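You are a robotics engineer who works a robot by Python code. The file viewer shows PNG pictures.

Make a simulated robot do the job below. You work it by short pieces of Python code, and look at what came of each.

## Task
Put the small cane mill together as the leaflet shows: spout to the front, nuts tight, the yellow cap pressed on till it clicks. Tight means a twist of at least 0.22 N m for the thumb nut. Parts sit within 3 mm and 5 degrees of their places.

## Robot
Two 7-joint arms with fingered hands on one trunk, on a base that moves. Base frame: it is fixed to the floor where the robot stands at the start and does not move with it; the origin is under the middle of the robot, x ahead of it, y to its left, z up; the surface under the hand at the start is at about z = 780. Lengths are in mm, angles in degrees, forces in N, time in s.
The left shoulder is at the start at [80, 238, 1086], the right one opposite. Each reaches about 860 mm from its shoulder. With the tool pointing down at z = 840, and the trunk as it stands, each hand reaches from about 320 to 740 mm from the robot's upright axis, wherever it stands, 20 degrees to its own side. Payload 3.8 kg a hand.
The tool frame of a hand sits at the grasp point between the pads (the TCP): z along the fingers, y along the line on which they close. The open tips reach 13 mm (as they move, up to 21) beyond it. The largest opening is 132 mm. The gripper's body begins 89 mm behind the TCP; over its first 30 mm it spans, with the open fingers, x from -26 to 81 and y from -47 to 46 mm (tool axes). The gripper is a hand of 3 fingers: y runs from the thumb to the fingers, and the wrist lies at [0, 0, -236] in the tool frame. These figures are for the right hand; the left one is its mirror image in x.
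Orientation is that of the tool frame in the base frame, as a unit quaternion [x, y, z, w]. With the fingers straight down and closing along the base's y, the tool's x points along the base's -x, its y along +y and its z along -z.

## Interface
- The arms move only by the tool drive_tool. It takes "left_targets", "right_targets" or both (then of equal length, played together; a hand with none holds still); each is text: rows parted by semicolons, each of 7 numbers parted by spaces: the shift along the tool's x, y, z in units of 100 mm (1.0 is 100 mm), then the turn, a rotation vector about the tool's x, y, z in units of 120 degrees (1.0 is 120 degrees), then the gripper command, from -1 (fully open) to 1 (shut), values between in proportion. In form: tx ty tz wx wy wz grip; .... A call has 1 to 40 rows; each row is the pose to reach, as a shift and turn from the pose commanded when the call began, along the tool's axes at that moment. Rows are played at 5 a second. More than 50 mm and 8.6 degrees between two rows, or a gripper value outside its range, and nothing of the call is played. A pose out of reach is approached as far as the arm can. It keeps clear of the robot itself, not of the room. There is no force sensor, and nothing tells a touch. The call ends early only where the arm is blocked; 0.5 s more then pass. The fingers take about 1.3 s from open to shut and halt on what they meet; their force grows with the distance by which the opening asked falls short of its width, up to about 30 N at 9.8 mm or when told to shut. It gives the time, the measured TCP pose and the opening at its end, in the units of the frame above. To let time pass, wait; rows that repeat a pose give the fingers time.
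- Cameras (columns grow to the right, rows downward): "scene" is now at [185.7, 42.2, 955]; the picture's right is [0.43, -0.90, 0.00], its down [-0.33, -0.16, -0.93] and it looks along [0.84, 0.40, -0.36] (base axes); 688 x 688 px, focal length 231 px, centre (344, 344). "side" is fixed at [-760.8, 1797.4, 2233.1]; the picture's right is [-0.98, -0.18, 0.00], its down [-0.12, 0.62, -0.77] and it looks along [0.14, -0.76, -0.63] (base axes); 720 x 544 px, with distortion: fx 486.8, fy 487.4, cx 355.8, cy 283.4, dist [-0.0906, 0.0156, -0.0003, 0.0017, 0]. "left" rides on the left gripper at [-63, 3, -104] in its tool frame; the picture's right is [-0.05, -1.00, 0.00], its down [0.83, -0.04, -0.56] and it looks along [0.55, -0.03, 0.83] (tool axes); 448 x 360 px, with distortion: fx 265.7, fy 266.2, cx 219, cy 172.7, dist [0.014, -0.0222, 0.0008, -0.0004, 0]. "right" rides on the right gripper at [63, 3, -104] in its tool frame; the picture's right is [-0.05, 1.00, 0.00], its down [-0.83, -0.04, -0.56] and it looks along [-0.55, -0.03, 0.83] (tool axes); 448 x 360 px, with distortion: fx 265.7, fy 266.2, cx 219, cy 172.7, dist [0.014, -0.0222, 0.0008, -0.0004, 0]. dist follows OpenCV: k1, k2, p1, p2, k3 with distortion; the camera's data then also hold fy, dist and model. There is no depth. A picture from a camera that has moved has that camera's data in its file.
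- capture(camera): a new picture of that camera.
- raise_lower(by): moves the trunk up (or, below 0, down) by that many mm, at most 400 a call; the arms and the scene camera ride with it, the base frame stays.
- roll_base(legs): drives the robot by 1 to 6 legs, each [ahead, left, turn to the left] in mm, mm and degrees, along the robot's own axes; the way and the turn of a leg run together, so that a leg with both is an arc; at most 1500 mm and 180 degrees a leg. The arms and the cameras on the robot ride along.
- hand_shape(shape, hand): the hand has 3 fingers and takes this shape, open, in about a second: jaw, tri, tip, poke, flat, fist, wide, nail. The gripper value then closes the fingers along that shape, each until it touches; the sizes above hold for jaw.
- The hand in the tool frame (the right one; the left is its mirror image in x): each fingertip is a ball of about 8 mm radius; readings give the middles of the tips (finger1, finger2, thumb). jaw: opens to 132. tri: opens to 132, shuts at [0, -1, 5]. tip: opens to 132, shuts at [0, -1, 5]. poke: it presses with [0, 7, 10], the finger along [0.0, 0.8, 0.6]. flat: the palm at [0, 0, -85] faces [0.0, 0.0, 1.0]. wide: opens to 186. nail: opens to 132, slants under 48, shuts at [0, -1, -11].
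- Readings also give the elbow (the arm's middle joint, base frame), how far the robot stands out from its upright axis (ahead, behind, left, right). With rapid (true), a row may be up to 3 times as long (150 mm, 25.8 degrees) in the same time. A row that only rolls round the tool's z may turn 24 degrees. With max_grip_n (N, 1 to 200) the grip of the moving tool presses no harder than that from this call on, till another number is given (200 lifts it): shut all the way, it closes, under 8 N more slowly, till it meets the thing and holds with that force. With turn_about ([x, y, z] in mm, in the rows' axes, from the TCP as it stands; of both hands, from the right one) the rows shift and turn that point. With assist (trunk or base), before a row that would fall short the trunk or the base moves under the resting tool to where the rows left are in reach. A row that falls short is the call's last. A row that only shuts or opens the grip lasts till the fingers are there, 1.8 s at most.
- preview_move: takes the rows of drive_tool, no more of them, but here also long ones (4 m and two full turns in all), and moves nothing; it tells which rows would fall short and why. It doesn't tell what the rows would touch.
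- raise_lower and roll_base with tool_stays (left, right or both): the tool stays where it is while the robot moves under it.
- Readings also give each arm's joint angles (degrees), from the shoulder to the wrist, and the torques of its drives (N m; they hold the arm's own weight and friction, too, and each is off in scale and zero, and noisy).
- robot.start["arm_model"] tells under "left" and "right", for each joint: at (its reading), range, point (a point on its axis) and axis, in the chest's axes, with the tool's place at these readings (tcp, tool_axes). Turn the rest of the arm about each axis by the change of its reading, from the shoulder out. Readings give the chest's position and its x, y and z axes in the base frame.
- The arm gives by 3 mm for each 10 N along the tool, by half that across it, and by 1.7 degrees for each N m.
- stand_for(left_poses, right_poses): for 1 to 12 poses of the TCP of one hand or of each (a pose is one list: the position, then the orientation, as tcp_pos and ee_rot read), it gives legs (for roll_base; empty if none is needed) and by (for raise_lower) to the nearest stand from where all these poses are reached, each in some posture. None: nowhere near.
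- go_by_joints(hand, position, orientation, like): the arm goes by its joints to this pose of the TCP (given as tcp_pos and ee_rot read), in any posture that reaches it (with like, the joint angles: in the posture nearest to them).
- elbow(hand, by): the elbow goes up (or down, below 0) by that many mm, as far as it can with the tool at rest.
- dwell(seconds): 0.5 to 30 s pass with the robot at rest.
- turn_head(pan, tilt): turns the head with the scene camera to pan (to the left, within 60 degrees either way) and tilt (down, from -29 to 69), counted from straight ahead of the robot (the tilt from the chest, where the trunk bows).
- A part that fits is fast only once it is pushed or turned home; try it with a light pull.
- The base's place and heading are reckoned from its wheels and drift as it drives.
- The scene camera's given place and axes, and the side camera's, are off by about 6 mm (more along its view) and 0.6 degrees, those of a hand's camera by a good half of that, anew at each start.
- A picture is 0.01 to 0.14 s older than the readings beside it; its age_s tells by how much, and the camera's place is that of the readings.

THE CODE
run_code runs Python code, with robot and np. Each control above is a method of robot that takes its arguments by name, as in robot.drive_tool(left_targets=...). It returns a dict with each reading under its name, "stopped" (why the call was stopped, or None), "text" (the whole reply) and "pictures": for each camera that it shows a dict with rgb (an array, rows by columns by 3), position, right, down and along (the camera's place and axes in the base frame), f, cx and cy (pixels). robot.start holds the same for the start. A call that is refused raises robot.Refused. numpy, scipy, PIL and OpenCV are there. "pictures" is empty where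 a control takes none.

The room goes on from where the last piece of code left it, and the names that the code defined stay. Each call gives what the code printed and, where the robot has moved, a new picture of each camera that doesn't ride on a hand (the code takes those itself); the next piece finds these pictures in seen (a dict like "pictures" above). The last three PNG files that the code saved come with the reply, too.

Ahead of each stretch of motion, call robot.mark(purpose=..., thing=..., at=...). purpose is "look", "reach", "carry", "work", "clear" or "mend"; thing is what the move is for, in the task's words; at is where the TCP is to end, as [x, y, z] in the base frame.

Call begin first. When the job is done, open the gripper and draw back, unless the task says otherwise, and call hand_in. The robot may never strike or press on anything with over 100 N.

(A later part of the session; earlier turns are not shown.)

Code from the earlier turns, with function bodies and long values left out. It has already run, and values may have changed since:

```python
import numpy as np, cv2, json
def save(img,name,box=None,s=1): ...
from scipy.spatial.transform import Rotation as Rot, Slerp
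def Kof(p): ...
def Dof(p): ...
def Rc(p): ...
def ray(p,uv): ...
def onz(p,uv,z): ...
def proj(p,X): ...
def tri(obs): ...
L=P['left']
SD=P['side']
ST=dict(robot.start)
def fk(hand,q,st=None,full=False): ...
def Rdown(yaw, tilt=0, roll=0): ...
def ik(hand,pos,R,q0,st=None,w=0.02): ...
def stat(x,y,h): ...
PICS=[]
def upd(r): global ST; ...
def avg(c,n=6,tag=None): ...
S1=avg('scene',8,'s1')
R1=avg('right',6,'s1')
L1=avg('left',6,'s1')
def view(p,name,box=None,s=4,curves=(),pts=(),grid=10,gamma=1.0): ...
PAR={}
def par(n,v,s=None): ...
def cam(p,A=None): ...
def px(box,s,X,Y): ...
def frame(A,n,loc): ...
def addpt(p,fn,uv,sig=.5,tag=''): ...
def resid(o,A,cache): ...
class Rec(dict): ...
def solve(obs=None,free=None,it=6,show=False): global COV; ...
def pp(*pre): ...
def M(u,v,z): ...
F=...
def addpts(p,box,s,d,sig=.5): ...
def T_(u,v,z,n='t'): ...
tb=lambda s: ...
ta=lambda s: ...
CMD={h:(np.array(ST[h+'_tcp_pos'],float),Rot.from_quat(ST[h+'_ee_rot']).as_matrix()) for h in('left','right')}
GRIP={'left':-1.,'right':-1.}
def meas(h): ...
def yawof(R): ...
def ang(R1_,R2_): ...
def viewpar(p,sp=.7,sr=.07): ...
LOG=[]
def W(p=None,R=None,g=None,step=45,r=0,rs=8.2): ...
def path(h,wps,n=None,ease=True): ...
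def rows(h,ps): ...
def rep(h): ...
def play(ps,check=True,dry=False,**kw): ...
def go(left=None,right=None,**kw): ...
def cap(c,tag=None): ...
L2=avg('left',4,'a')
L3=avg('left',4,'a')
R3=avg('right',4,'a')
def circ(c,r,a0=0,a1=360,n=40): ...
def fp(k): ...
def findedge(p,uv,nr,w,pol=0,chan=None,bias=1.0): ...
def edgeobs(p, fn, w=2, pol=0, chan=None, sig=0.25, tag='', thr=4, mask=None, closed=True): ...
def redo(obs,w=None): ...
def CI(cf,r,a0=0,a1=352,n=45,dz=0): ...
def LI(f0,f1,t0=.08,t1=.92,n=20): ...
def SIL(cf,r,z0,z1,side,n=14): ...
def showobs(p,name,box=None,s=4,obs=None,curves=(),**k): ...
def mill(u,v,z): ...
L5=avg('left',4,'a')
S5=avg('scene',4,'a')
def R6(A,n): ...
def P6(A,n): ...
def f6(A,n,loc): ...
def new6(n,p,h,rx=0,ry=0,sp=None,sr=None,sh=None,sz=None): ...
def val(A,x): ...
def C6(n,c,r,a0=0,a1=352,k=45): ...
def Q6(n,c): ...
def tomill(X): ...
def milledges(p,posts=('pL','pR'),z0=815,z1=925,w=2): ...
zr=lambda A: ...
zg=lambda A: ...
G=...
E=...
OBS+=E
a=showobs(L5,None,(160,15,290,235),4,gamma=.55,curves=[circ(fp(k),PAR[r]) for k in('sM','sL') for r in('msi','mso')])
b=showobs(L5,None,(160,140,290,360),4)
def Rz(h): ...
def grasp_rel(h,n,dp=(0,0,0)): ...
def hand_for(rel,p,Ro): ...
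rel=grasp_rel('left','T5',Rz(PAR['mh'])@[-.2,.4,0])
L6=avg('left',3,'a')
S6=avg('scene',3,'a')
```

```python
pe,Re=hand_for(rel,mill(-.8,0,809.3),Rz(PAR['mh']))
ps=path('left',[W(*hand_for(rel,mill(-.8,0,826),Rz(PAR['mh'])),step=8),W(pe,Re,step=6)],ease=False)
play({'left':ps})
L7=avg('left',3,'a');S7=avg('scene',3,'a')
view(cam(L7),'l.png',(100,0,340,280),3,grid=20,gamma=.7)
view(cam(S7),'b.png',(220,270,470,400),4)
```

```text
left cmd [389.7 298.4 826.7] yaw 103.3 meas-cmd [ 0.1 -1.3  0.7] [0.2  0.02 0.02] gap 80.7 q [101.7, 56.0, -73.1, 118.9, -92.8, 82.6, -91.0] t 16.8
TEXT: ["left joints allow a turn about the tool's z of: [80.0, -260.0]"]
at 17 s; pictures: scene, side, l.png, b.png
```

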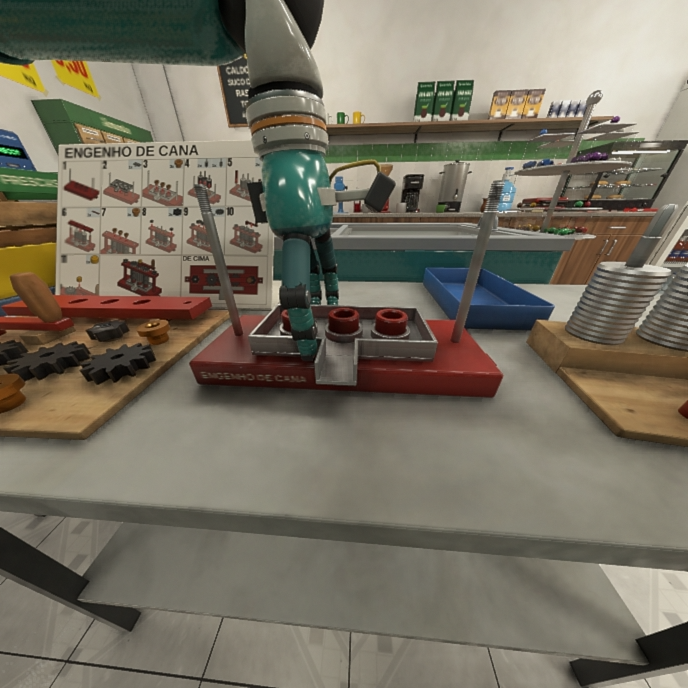

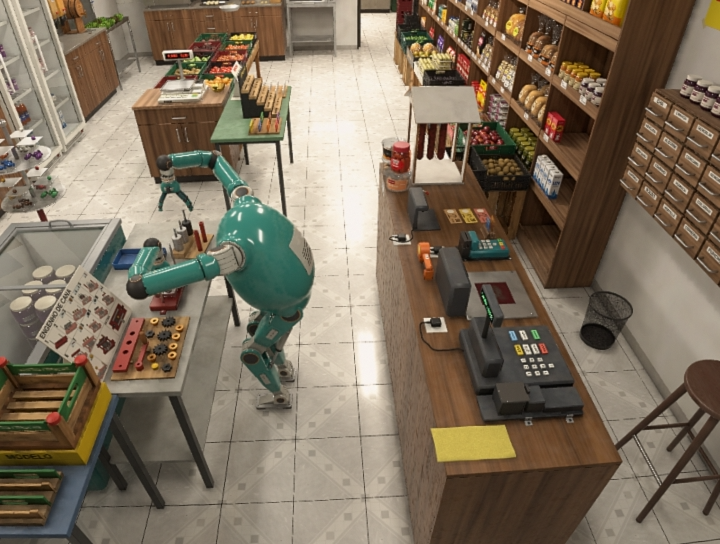

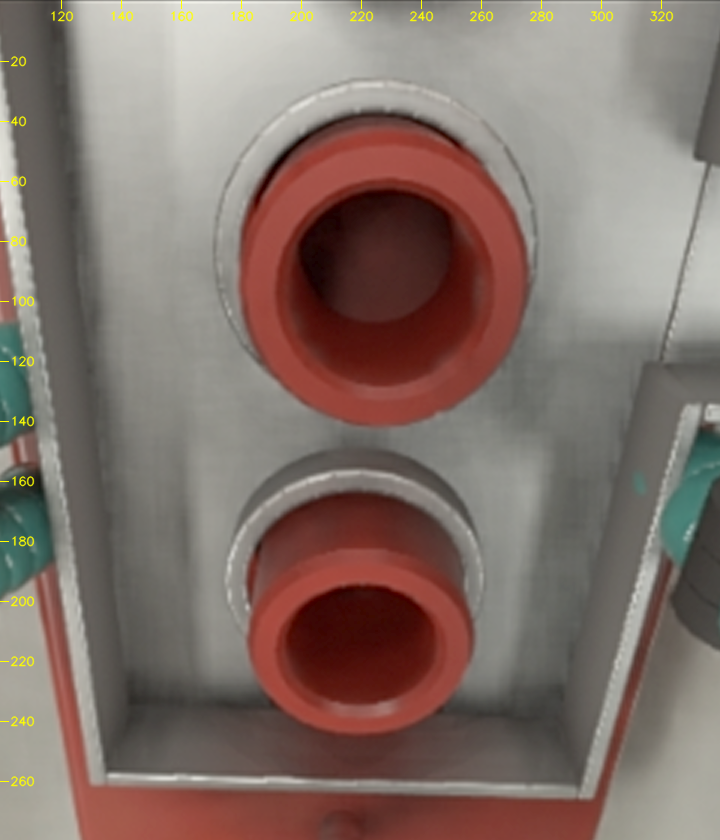

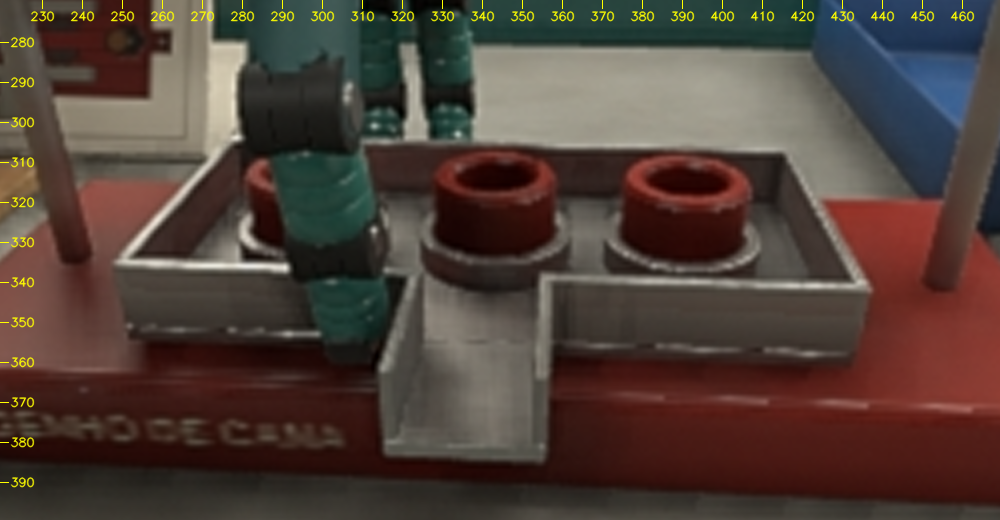

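```python
def PT(n,z): return lambda A,o=None: np.array([[A[n+'x'],A[n+'y'],A[z]]])
ini={'b1':(501,305,'bz'),'b2':(601,478,'bz'),'b3':(543,521,'bz'),'b4':(490,567,'bz'),'b5':(454,608,'bz'),'b6':(354,561,'bz'),'g1':(583,359,'gz'),'g2':(497,447,'gz'),'g3':(422,521,'gz'),'n1':(419,384,'nz'),'n2':(400,632,'nz'),'cp':(351,593,'cpz'),'h0':(377,220,'plz'),'h1':(302,326,'plz'),'h2':(256,390,'plz'),'ck':(268,567,'ckz')}
for z,v in dict(bz=806,gz=797,nz=803,cpz=797,plz=815,ckz=810).items(): par(z,v,10)
for k,(X,Y,z) in ini.items():
    q=onz(cam(L2),px((0,0),2.5,X,Y),PAR[z]);par(k+'x',q[0]);par(k+'y',q[1]);F[k]=PT(k,z)
addpts(L2,(0,0),2.5,{k:v[:2] for k,v in ini.items()},.5)
addpts(L1,(0,0),2,dict(b2=(422,111),b3=(345,107),b4=(259,110),b5=(188,122),n2=(104,105),g2=(370,7),g3=(240,12),cp=(99,19)),.7)
addpts(L,(0,0),2,dict(g1=(179,99),g2=(71,127),b2=(148,206)),.7)
addpts(R1,(0,0),2,dict(g1=(862,53),b1=(851,151)),.7)
addpts(L5,(0,0),2.5,dict(g1=(622,745),g2=(606,837),b2=(745,827),b3=(714,877),b1=(487,764),h0=(309,771),h1=(334,855),n1=(483,834)),.7)
addpts(L3,(0,0),2.5,dict(b1=(537,832),g1=(618,847),h0=(414,792),h1=(337,848),h2=(291,882),n1=(452,861)),.7)
addpts(S1,(0,0),1,dict(b1=(153.5,325),g1=(119,358),g2=(51,355),h0=(190,303),h1=(141,303),h2=(111.5,302.5)),.8)
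addpts(SD,(20,200),5,dict(b1=(671,604),b2=(797,638),b3=(780,680),b4=(766,730),b5=(761,775),b6=(658,785),g1=(743,607),g2=(722,675),g3=(702,745),n1=(649,668),n2=(736,836),cp=(674,828),h0=(584,606),h1=(562,665),h2=(545,711),ck=(595,824)),.6)
par('msc',12.6);par('mst',15.6)
addpt(L7,F['sM'],px((100,0),3,383,283),1);addpt(L7,F['sL'],px((100,0),3,361,645),1)
solve();pp('b');pp('g','n','cp','ck','h','plz');pp('left')
def ray_circ(p,uv,z): return onz(cam(p),uv,z)
view(cam(L2),'a.png',(120,90,270,270),5.5,curves=[circ(fp(k),16) for k in ini if k[0]=='b'])
view(cam(S7),'b.png',(0,265,230,445),5,curves=[circ(fp(k),16) for k in ini if k[0]=='b'])
```

```text
median abs px 0.19
bz=811.83(1.26)  b1x=348.28(0.80)  b1y=506.13(0.95)  b2x=221.68(0.92)  b2y=523.40(1.01)  b3x=213.09(1.00)  b3y=573.30(1.12)  b4x=199.16(1.14)  b4y=627.80(1.25)  b5x=181.20(1.23)  b5y=673.79(1.35)  b6x=256.82(1.40)  b6y=699.71(1.60)
gz=803.06(1.24)  nz=804.75(1.42)  cpz=803.43(1.97)  plz=815.38(1.23)  ckz=814.42(2.05)  g1x=293.36(0.77)  g1y=489.51(0.92)  g2x=272.58(0.90)  g2y=566.84(1.05)  g3x=251.78(1.11)  g3y=644.38(1.24)  n1x=334.16(1.01)  n1y=576.28(1.23)  n2x=177.86(1.33)  n2y=730.54(1.52)  cpx=229.07(1.31)  cpy=730.35(1.70)  h0x=419.17(0.85)  h0y=527.40(0.99)  h1x=400.18(0.94)  h1y=598.43(1.14)  h2x=387.46(1.04)  h2y=648.06(1.26)  ckx=287.22(1.55)  cky=749.06(2.11)
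left0=0.33(0.68)  left1=-0.68(0.84)  left2=3.42(1.07)  left3=-0.29(0.09)  left4=0.29(0.11)  left5=-0.01(0.10)
at 17 s; pictures: a.png, b.png
```

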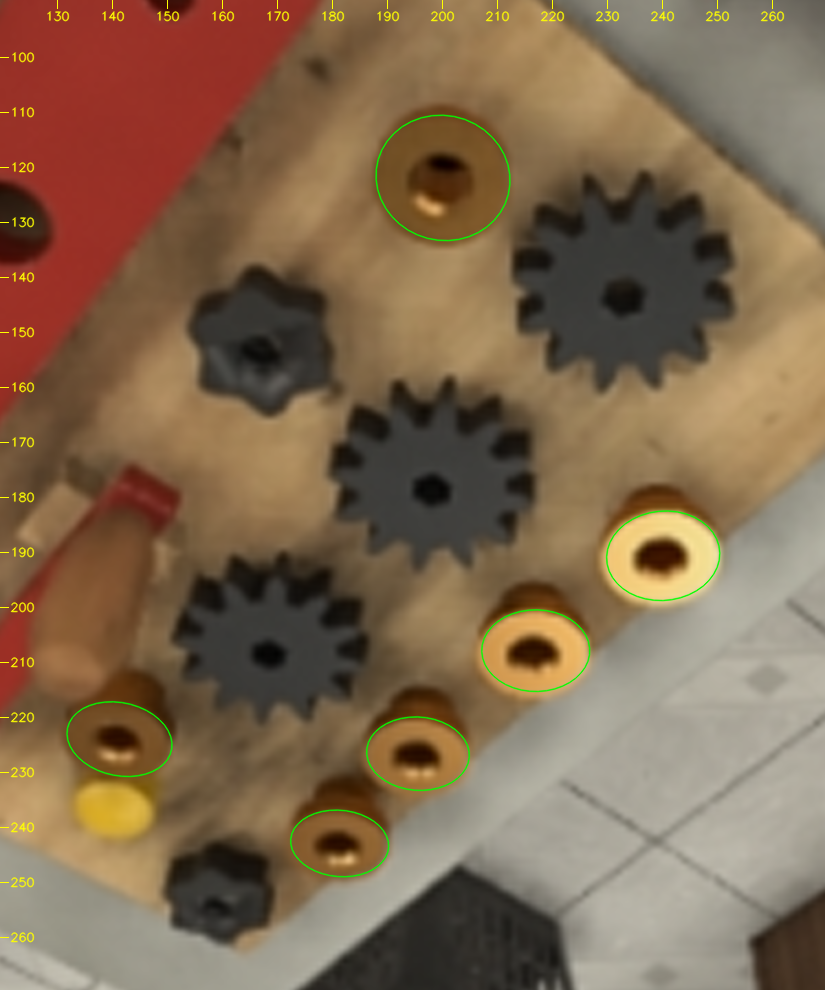

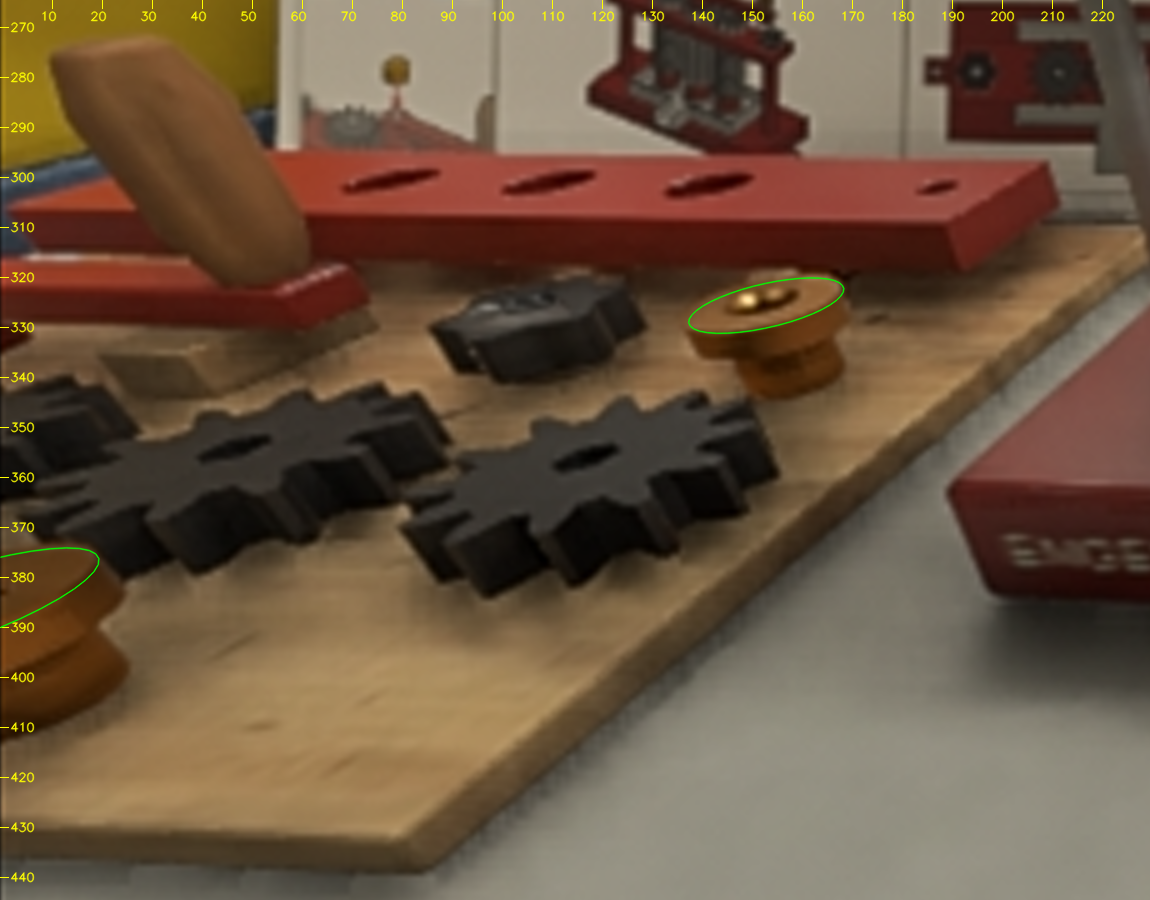

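```python
print(ST['chest position'],ST['trunk travel left (down, up)'])
for k,yaw in [('b1',147),('b2',147),('b3',147),('b4',147),('b5',147),('b6',147),('g1',150),('n1',150),('n2',200),('cp',200)]:
    q,e=ik('left',fp(k),Rdown(yaw),[90,90,-70,130,-90,80,-80]);print(k,fp(k).round(),q.round(),round(e,1))
def quat(R): return Rot.from_matrix(R).as_quat().tolist()
r=robot.stand_for(left_poses=[list(fp(k))+quat(Rdown(147)) for k in('b1','b2','b3','b4','b5')]+[list(mill(0,-52,850))+quat(Rdown(147))]);print(r['text'])
```

```text
[24.9, 154.7, 1086.5] [-388.0, 93.0]
b1 [348. 506. 812.] [ 88.  89. -70. 125. -91.  77. -75.] 0.0
b2 [222. 523. 812.] [ 23. 115. -14. 144. -90.  61. -74.] 0.3
b3 [213. 573. 812.] [ 83. 120. -81. 142. -92.  60. -88.] 0.0
b4 [199. 628. 812.] [  84.  126.  -86.  135.  -87.   57. -103.] 0.0
b5 [181. 674. 812.] [  85.  130.  -91.  129.  -83.   55. -115.] 0.0
b6 [257. 700. 812.] [  83.  118.  -83.  115.  -79.   61. -116.] 0.0
g1 [293. 490. 803.] [ 86.  94. -71. 137. -95.  74. -65.] 0.0
n1 [334. 576. 805.] [ 85.  99. -72. 121. -89.  71. -86.] 0.0
n2 [178. 731. 805.] [ 84. 129. -94. 118. -77.  53. -75.] 0.0
cp [229. 730. 803.] [ 82. 121. -87. 113. -77.  57. -71.] 0.0
legs: []
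by: 0.0
at 17 s; pictures: scene, side
```

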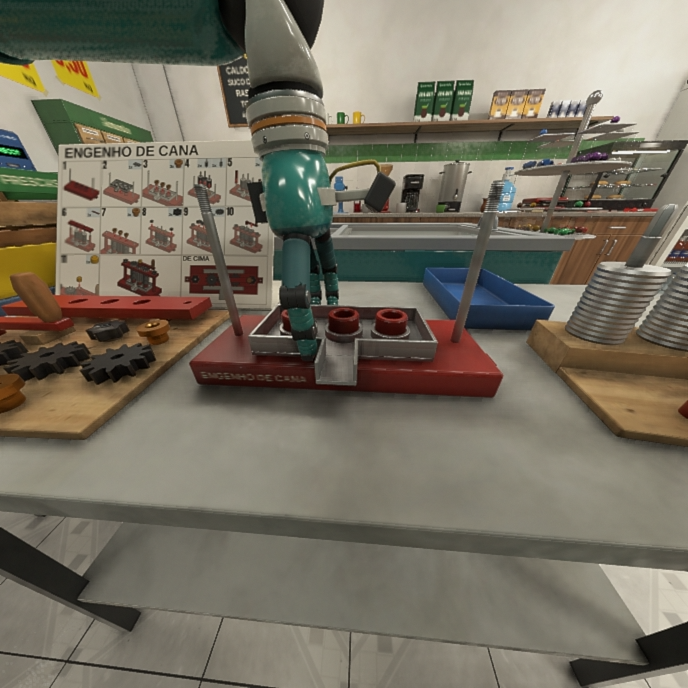

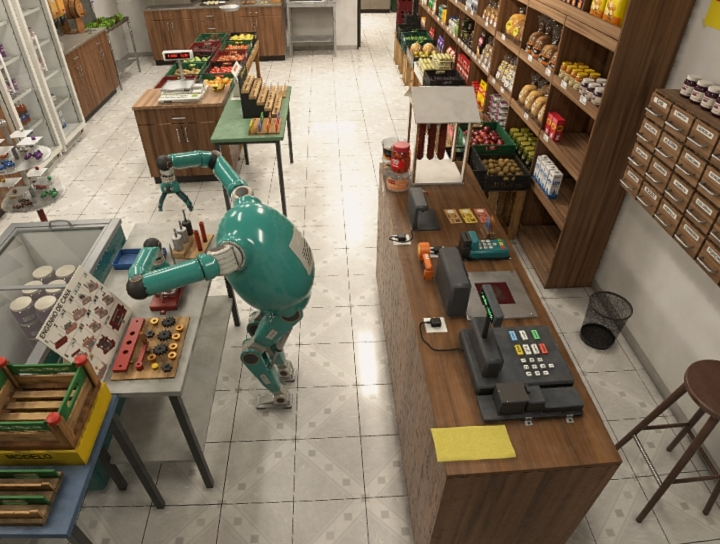

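```python
def gval(gap): return float(np.clip(1-(gap+1)/66.5,-1,1))
def hold(h,g=None,n=1):
    p,R=CMD[h];return [(p,R,GRIP[h] if g is None else g)]*n
p0=CMD['left'][0]
robot.mark(purpose='clear',thing='juice tray',at=(p0+[0,0,60]).tolist())
play({'left':hold('left',gval(106))})
b=fp('b1')
robot.mark(purpose='reach',thing='first bush',at=[b[0],b[1],813])
go([W(p0+[0,0,50],step=30),W((p0[0],p0[1]+5,1000),120,r=50,g=gval(70)),W((b[0]+5,b[1]-10,1000),147,r=60,g=gval(50)),W((b[0],b[1],850),step=42)])
print(ST['left_fingertips'])
L8=avg('left',3,'a');S8=avg('scene',3,'a')
view(cam(L8),'l.png',s=2.5,grid=20,curves=[circ(fp(k),16) for k in ini if k[0]=='b'],pts=[fp(k) for k in ini])
```

```text
left cmd [389.7 298.4 826.7] yaw 103.3 meas-cmd [-0.5 -1.6 -1.2] [0.03 0.01 0.11] gap 105.5 q [101.6, 56.0, -73.1, 118.8, -92.8, 82.5, -91.1] t 18.2
TEXT: ["left joints allow a turn about the tool's z of: [80.0, -260.0]"]
left cmd [348.3 506.1 850. ] yaw 147.0 meas-cmd [ 3.  -0.4 -4. ] [ 0.    0.   -0.13] gap 51.5 q [96.6, 91.1, -74.4, 124.9, -86.4, 78.4, -76.3] t 21.3
TEXT: ["left joints allow a turn about the tool's z of: [90.0, -240.0]"]
[[-12.3, 33.5, 4.8], [11.6, 34.7, 4.8], [1.0, -35.8, 4.3]]
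at 21 s; pictures: scene, side, l.png
```

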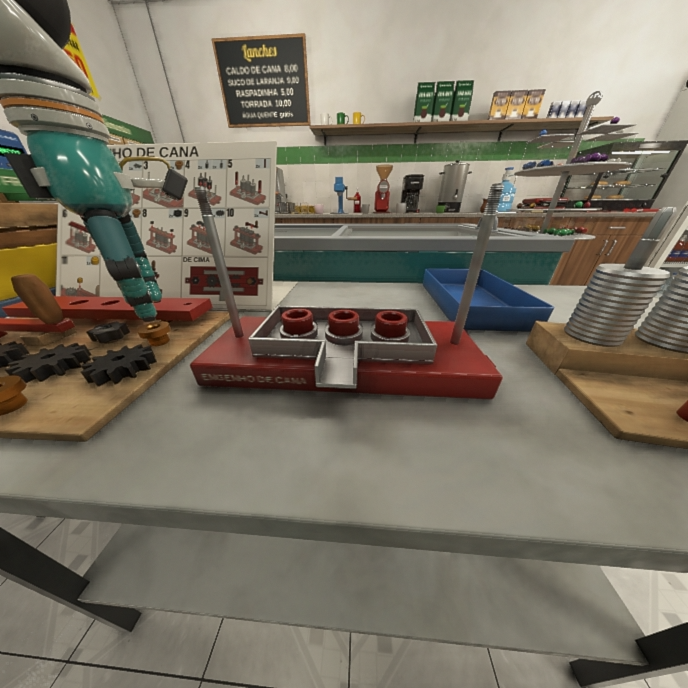

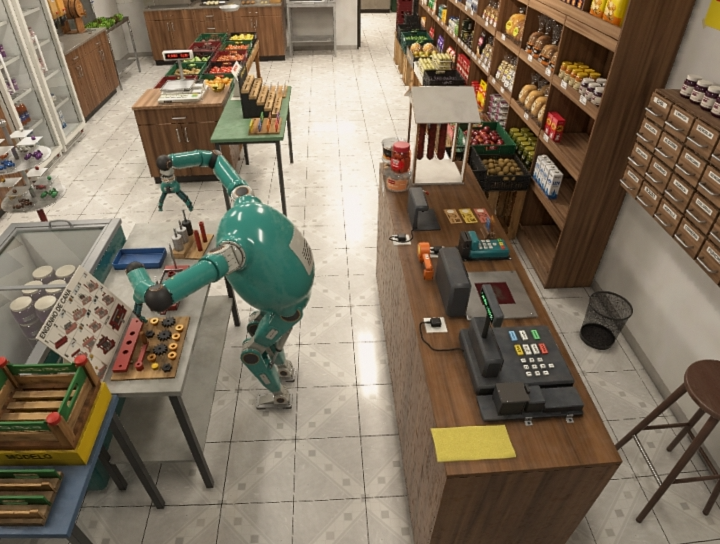

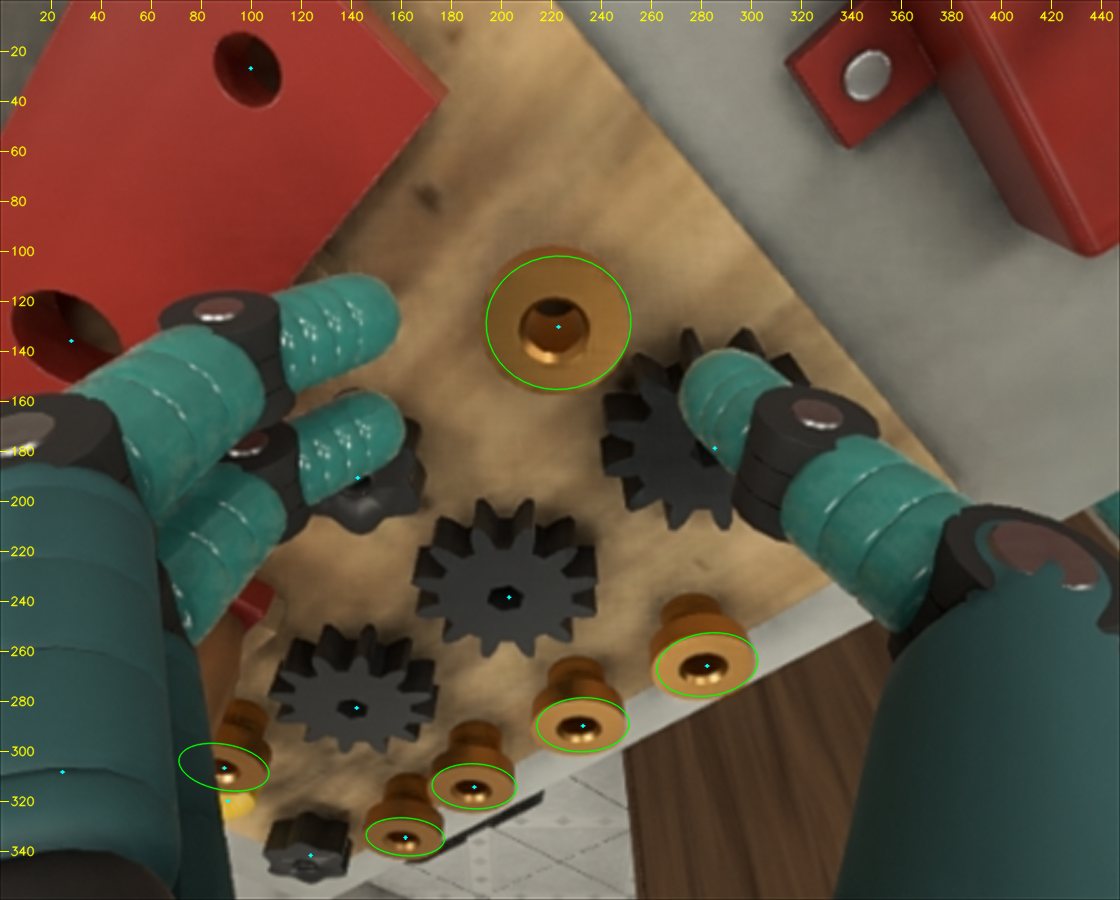

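```python
MOUNT={}
for h,p in(('left',L3),('right',R3)):
    st=p['st'];R=Rot.from_quat(st[h+'_ee_rot']).as_matrix();MOUNT[h]=(R.T@(p['position']-st[h+'_tcp_pos']),R.T@Rc(p))
for h in MOUNT:
    ps_=[p for p in PICS if p['cam']==h]
    MOUNT[h]=(np.median([Rot.from_quat(p['st'][h+'_ee_rot']).as_matrix().T@(p['position']-p['st'][h+'_tcp_pos']) for p in ps_],0),Rot.from_matrix([Rot.from_quat(p['st'][h+'_ee_rot']).as_matrix().T@Rc(p) for p in ps_]).mean().as_matrix())
    print(h,MOUNT[h][0])
def tcp_of(p,fit=True):
    # TCP pose implied by a hand picture (mount correction taken out)
    h=p['cam'];A=dict(PAR)
    for i in range(6):
        A[f'{h}{i}']=0
        if not fit and f'v{p["id"]}_0' in A: A[f'v{p["id"]}_{i}']=0
    c=cam(p,A);R=Rc(c)@MOUNT[h][1].T;return c['position']-R@MOUNT[h][0],R
viewpar(L8,3,.15)
addpts(L8,(0,0),2.5,dict(b1=(554,329),h0=(247,69),cL=(867,74),g2=(505,598),g3=(352,709),b2=(703,668),b3=(579,728),b4=(470,791),b5=(402,839),FL=(1094,257)),.6)
par('br',16.3);par('bri',7.8)
solve()
E=edgeobs(L8,CI(F['b1'],'bri'),2,1,tag='b in',thr=2)
OBS+=E;solve();pp('b')
for p in PICS:
    if p['cam'] in MOUNT and 'cmd' in p and f'v{p["id"]}_0' in PAR:
        h=p['cam'];st=p['st'];c=p['cmd'][h][0]
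        print(p['id'],h,'reading',(np.array(st[h+'_tcp_pos'])-c).round(1),'pic',(tcp_of(p,False)[0]-c).round(1),'fit',(tcp_of(p)[0]-c).round(1),'fk',(fk(h,st[h+'_joint angles'],st)[0]-c).round(1),st['chest position'])
```

```text
left [ -62.66    3.99 -103.66]
right [  62.75    1.77 -103.  ]
median abs px 0.19
median abs px 0.19
bz=812.17(1.21)  b1x=347.83(0.72)  b1y=506.29(0.79)  b2x=221.83(0.88)  b2y=523.51(0.91)  b3x=213.21(0.96)  b3y=573.37(1.02)  b4x=199.05(1.09)  b4y=628.15(1.15)  b5x=181.47(1.18)  b5y=673.64(1.27)  b6x=256.98(1.39)  b6y=699.51(1.55)  br=16.30(0.00)  bri=7.90(0.08)
10 left reading [-0.9  2.  -1.7] pic [ 0.5  1.1 -2.4] fit [-0.2  1.2 -1.8] fk [-0.3  1.5 -2.4] [23.9, 156.3, 1089.4]
11 right reading [ 1.3 -1.   1.5] pic [ 0.1 -0.5  1.2] fit [ 0.6 -1.1  1.2] fk [ 0.2 -0.   0.8] [23.9, 156.3, 1089.4]
12 left reading [ 0.3  1.7 -0.4] pic [0.1 1.5 1.3] fit [0.1 1.6 0.8] fk [0.3 2.3 0.1] [25.2, 156.5, 1088.4]
13 right reading [-0.6 -0.8  0.4] pic [-0.7 -0.7  0.7] fit [-1.1 -0.2  0.4] fk [-0.5  1.1  0.7] [25.2, 156.5, 1088.4]
17 left reading [-1.6 -0.9 -0.7] pic [-2.6  0.1 -1.1] fit [-2.1 -1.  -1.7] fk [-1.6 -1.6 -1. ] [25.0, 154.7, 1086.4]
22 left reading [ 0.1 -1.3  0.7] pic [-1.2 -0.3  0.4] fit [-1.3  0.6  0.7] fk [-0.7 -2.1 -0. ] [24.9, 154.7, 1086.5]
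24 left reading [ 3.  -0.4 -4. ] pic [ 2.4  1.6 -3.6] fit [ 2.   0.7 -4. ] fk [ 3.   0.5 -3.6] [24.6, 155.5, 1088.1]
at 21 s; pictures: none, as the robot has not moved
```

```python
def best(h):
    # mean of TCP reading and the model's place from the joints
    return (np.array(ST[h+'_tcp_pos'])+fk(h,ST[h+'_joint angles'])[0])/2
_rep=rep
def rep(h):
    p,R=meas(h);pc,Rc_=CMD[h]
    print(h,'cmd',pc.round(1),'yaw %.1f'%yawof(Rc_),'d',(p-pc).round(1),'fk',(fk(h,ST[h+'_joint angles'])[0]-pc).round(1),'rot',np.degrees(Rot.from_matrix(R@Rc_.T).as_rotvec()).round(1),'gap',ST[h+'_finger_gap'],'q',np.round(ST[h+'_joint angles']).astype(int).tolist(),'t',ST['time'])
def play(ps,check=True,dry=False,**kw):
    args={h+'_targets':rows(h,ps[h]) for h in ps}
    if check or dry:
        r=robot.preview_move(**args)
        if dry or 'every row is in reach' not in r['text']:
            print(len(list(ps.values())[0]),'rows;',r['text'].split('\nleft fingertips')[0].split('\nright fingertips')[0])
            if not dry: raise RuntimeError('not in reach')
            return
    r=upd(robot.drive_tool(**args,**kw))
    for h in ps:
        CMD[h]=ps[h][-1][:2];GRIP[h]=ps[h][-1][2];rep(h)
        LOG.append((h,CMD[h],meas(h),dict(ST)))
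    ex=[l for l in r['text'].split('\n') if l.split(':')[0] not in robot.start and 'joints allow' not in l]
    if ex: print('TEXT:',ex)
    return r
b=fp('b1')
go([W((b[0],b[1],825),step=14),W((b[0],b[1],813),step=6)])
L9=avg('left',3,'a')
view(cam(L9),'l.png',(100,80,340,260),3.5,grid=20,curves=[circ(fp('b1'),16.3),circ(fp('b1'),7.9)])
```

```text
left cmd [347.8 506.3 813. ] yaw 147.0 d [ 1.8  0.  -0.3] fk [ 1.6 -0.6 -0.8] rot [ 0.1 -0.1 -0.1] gap 50.9 q [93, 89, -76, 125, -91, 75, -75] t 22.7
at 23 s; pictures: scene, side, l.png
```

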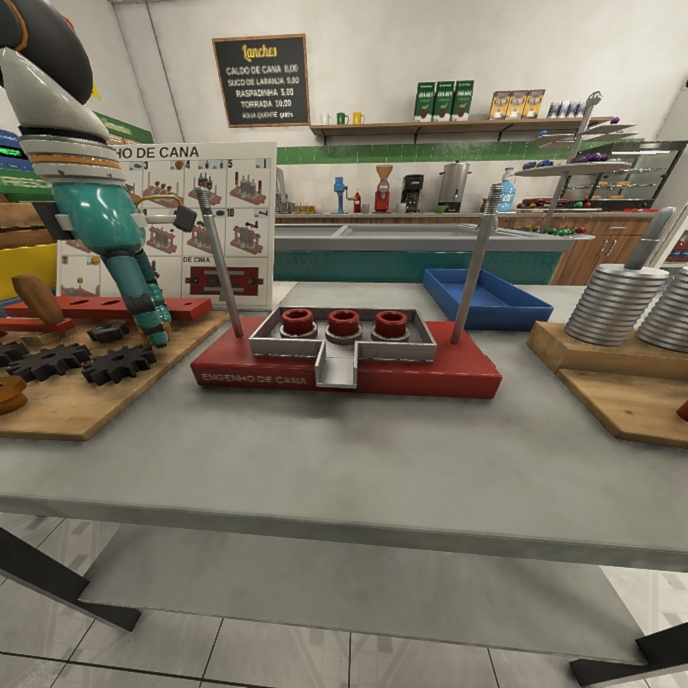

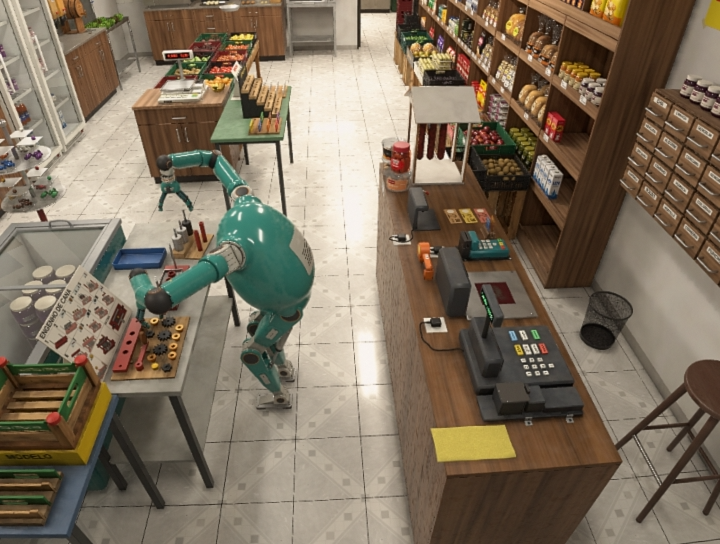

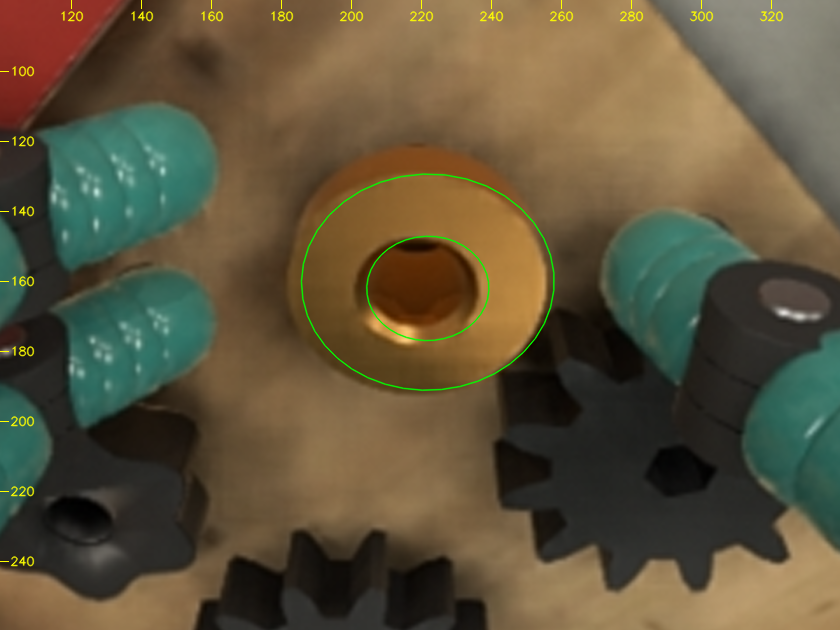

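```python
play({'left':hold('left',1.0)},max_grip_n=15); print(ST['left_fingertips'])
L10=avg('left',2,'a')
t=mill(0,-PAR['md'],872);p0=CMD['left'][0]
robot.mark(purpose='carry',thing='first bush',at=mill(0,-PAR['md'],848).tolist())
go([W(p0+[0,0,25],step=15),W((p0[0]+5,p0[1]-15,1015),r=70),W((t[0]-8,t[1]+20,1015),r=80),W(t+[0,0,22],step=40),W(t,step=10)])
print(ST['left_fingertips'])
L11=avg('left',3,'a');S11=avg('scene',3,'a')
a=view(cam(L10),None,(140,70,300,230),3.5,grid=20)
b=view(cam(L11),None,(140,70,300,230),3.5,grid=20,curves=[circ(fp(k),PAR[r]) for k in('sR','sM') for r in('msi','mso')])
save(np.hstack([a,b]),'a.png')
view(cam(S11),'b.png',(320,250,460,350),6)
```

```text
left cmd [347.8 506.3 813. ] yaw 147.0 d [ 2.6 -0.5 -1. ] fk [ 2.7 -0.2 -1.1] rot [ 0.   0.  -0.4] gap 24.7 q [93, 89, -76, 124, -91, 75, -75] t 24.2
[[-12.7, 18.6, 5.0], [11.7, 22.6, 5.6], [0.2, -20.1, 3.7]]
left cmd [406.9 216.9 872. ] yaw 147.0 d [ 0.5 -0.5 -0.7] fk [-0.1  0.  -2.2] rot [ 0.   0.  -0.4] gap 23.7 q [115, 41, -78, 107, -86, 86, -42] t 27.9
[[-11.9, 18.1, 4.9], [11.7, 22.6, 5.6], [0.2, -20.1, 3.7]]
at 28 s; pictures: scene, side, a.png, b.png
```

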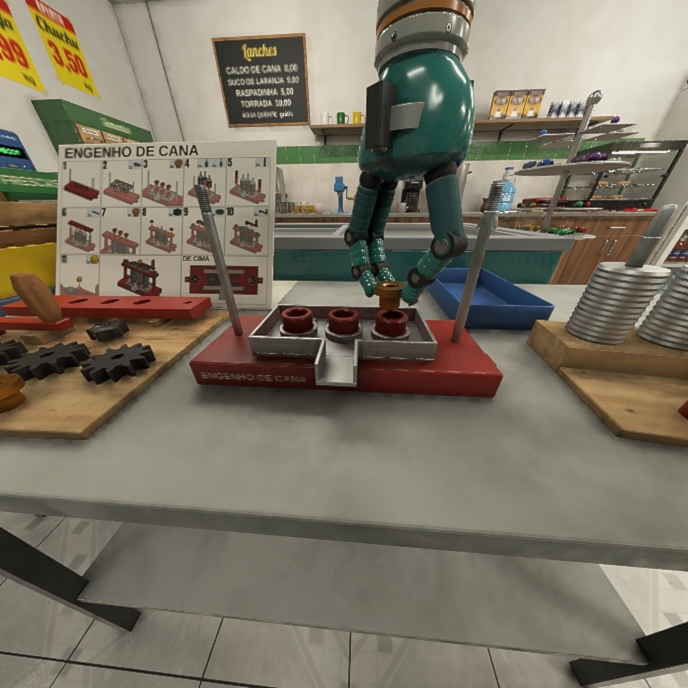

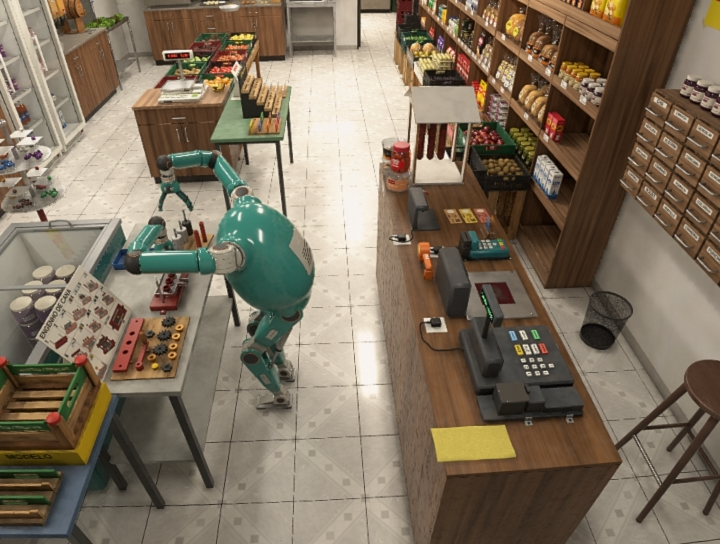

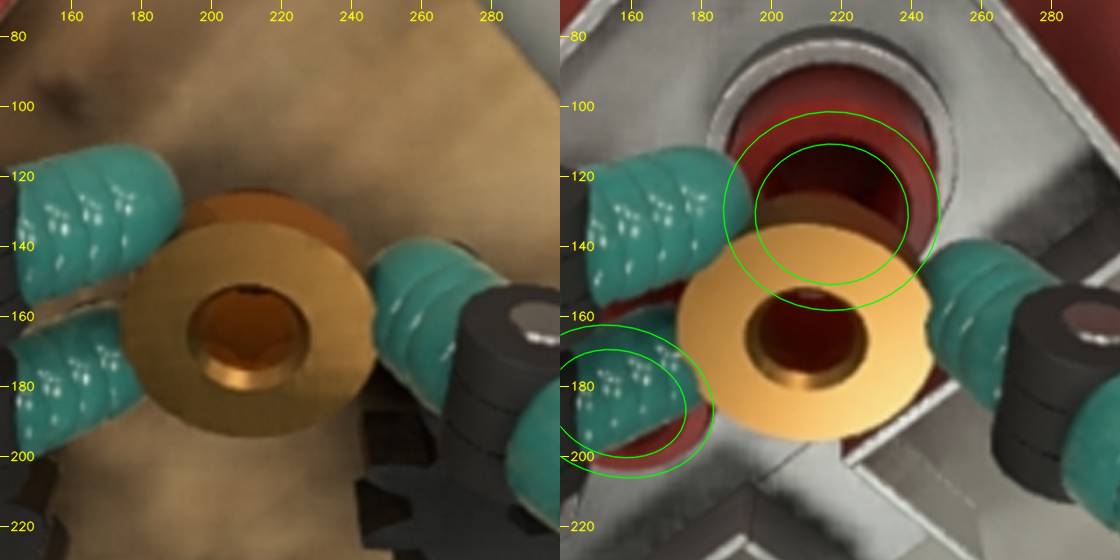

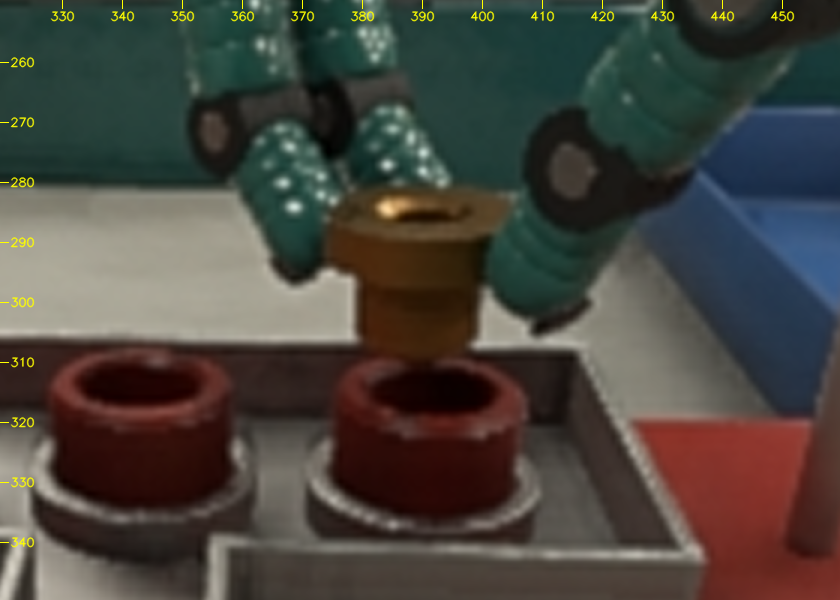

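```python
def SIL6(n,r,z0,z1,side,k=12,c=(0,0)):
    def fn(A,o):
        R=R6(A,n);ol=R.T@(o-P6(A,n));cc=np.array([val(A,x) for x in c],float);rr=val(A,r);d=cc-ol[:2];D=np.linalg.norm(d);d=d/D;t=np.array([-d[1],d[0]]);s=rr/D
        q=cc+rr*(-s*d+side*np.sqrt(1-s*s)*t);zz=np.linspace(z0,z1,k);return f6(A,n,np.stack([q[0]+0*zz,q[1]+0*zz,zz],1))
    return fn
def teal(p,grow=3):
    a=p['rgb'].astype(int);m=((a[:,:,1]-a[:,:,0]>18)&(a[:,:,2]-a[:,:,0]>10)).astype(np.uint8)
    m=cv2.morphologyEx(m,cv2.MORPH_CLOSE,np.ones((5,5),np.uint8));return cv2.dilate(m,np.ones((2*grow+1,)*2,np.uint8))>0
def notin(*ms):
    m=np.any(ms,0)
    return lambda uv:~m[np.clip(np.round(uv[:,1]).astype(int),0,m.shape[0]-1),np.clip(np.round(uv[:,0]).astype(int),0,m.shape[1]-1)]
def hull(p,X,grow=2):
    m=np.zeros(p['rgb'].shape[:2],np.uint8);uv=proj(cam(p),X);cv2.fillConvexPoly(m,cv2.convexHull(np.round(uv).astype(np.int32)),1)
    return cv2.dilate(m,np.ones((2*grow+1,)*2,np.uint8))>0
def camaz(p,X): d=cam(p)['position']-X;return np.degrees(np.arctan2(d[1],d[0]))
# socket top face from the close picture L7
par('msc',12.6);par('msb',11.3)
E=[]
for k in('sM','sL'):
    az=camaz(L7,fp(k));E+=edgeobs(L7,CI(F[k],'msc',az-60,az+60,20),2.5,1,tag='chamfer',thr=2)
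    E+=edgeobs(L7,CI(F[k],'mso',az+90,az+270,30,dz=-1.5),3,1,tag='sock out')
solve(OBS+E);redo(E,1.5);OBS+=E;solve();pp('ms')
a=showobs(L7,None,(165,25,290,255),3.5)
# held bush
par('bbr',10.5,1);par('bt',8,1);par('bl',24,1)
def bush_fit(n,Lp,Sp,guess):
    new6(n,guess,0,sr=3,sh=.001)
    return n
q=onz(cam(L11),px((140,70),3.5,806-560,337),871);print(q)
new6('B1',q,0,sr=3,sh=.001,sz=2)
tl=teal(L11,2);ts=teal(S11,1)
E=edgeobs(L11,C6('B1',(0,0,0),'br',k=60),3,0,mask=notin(tl),tag='flange')+edgeobs(L11,C6('B1',(0,0,0),'bri'),2,1,tag='hole')
for sd in(-1,1): E+=edgeobs(S11,SIL6('B1','bbr',-21,-12,sd),3,closed=False,tag='body',mask=notin(ts))
E+=milledges(S11)
for k in('sL','sM','sR'): E+=edgeobs(S11,CI(F[k],'msc',camaz(S11,fp(k))-70,camaz(S11,fp(k))+70,12),2,1,tag='chamfer')
az=camaz(L11,fp('sR'))
E+=edgeobs(L11,CI(F['sR'],'msc',az-75,az+75,24),3,1,tag='chamfer',mask=notin(tl))
solve(OBS+E);redo(E,1.5);solve(OBS+E);pp('B1','b');print(tomill(f6(PAR,'B1',[[0,0,0],[0,0,-24]])))
b=showobs(L11,None,(150,60,280,290),3.5,obs=E);c=showobs(S11,None,(360,255,425,370),7,obs=E)
save(np.hstack([a,b,c]),'a.png')
```

```text
median abs px 0.19
median abs px 0.18
mso=16.71(0.05)  msi=11.82(0.05)  msc=12.44(0.07)  mst=15.60(0.00)  msb=11.30(0.00)
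[407.43 220.32 871.  ]
median abs px 0.17
median abs px 0.17
bz=812.34(1.08)  b1x=347.94(0.69)  b1y=506.36(0.75)  b2x=221.88(0.86)  b2y=523.61(0.87)  b3x=213.21(0.94)  b3y=573.47(0.97)  b4x=199.03(1.07)  b4y=628.24(1.10)  b5x=181.42(1.16)  b5y=673.74(1.20)  b6x=256.97(1.37)  b6y=699.58(1.50)  br=16.59(0.14)  bri=7.92(0.06)  bbr=10.70(0.08)  bt=8.00(0.00)  bl=24.00(0.00)  B1x=406.09(0.56)  B1y=221.16(0.50)  B1z=870.76(1.05)  B1h=-0.00(0.00)  B1rx=-1.76(0.53)  B1ry=-0.36(0.71)
[[ -0.01 -47.96 870.76]
 [ -0.04 -48.71 846.77]]
at 28 s; pictures: a.png
```

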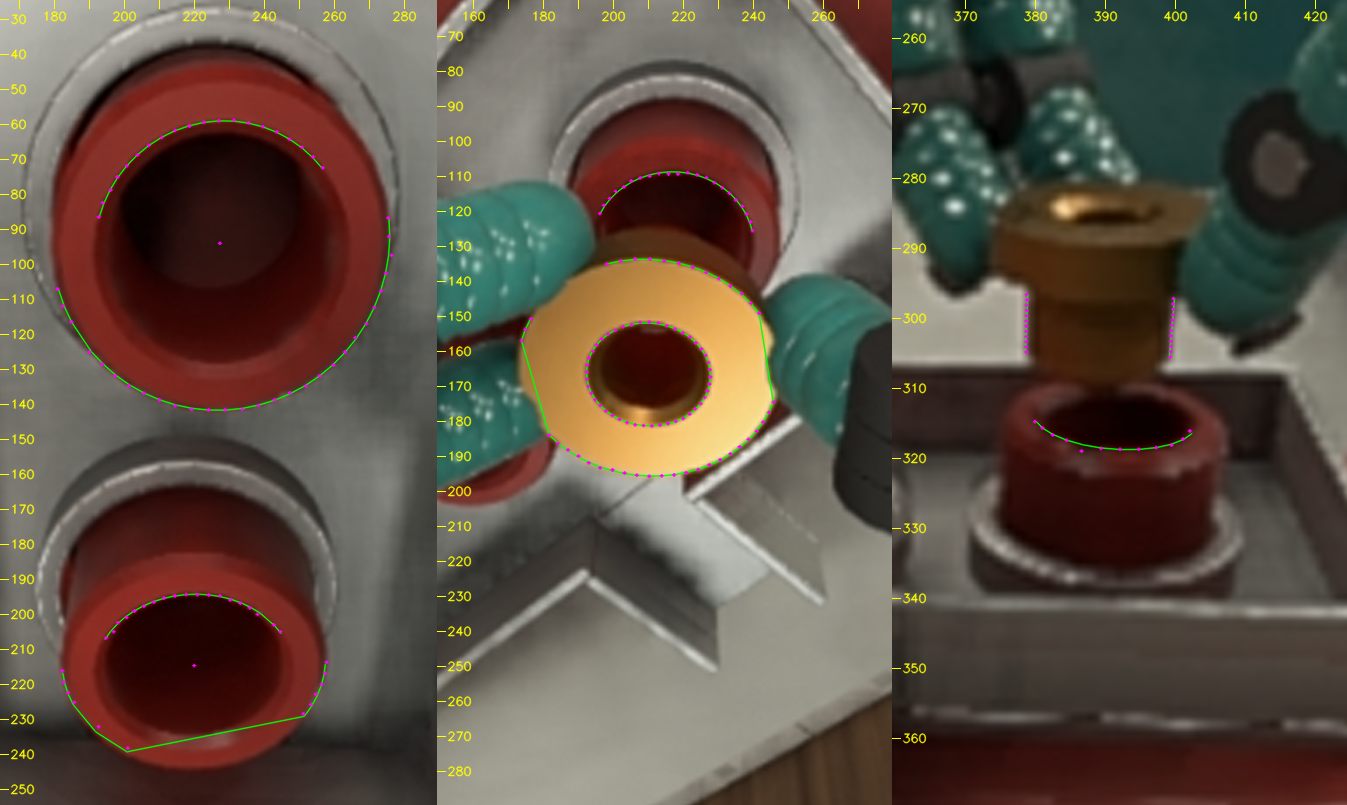

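```python
OBS+=E
rel=grasp_rel('left','B1');I3=np.eye(3);v=-PAR['md']
go([W(*hand_for(rel,mill(0,v,867),I3),step=5),W(*hand_for(rel,mill(0,v,857),I3),step=4),W(*hand_for(rel,mill(0,v,847.5),I3),step=5)])
L12=avg('left',3,'a');S12=avg('scene',3,'a')
a=view(cam(L12),None,(140,70,300,230),3.5,grid=20)
b=view(cam(S12),None,(340,270,420,350),7)
save(np.hstack([a,b]),'a.png')
```

```text
left cmd [407.9 212.7 848.6] yaw 147.0 d [ 0.1 -0.3  1.3] fk [ 0.9  0.1 -0.7] rot [-0.1  0.1 -0.2] gap 23.5 q [114, 38, -80, 105, -88, 86, -42] t 29.7
at 30 s; pictures: scene, side, a.png
```

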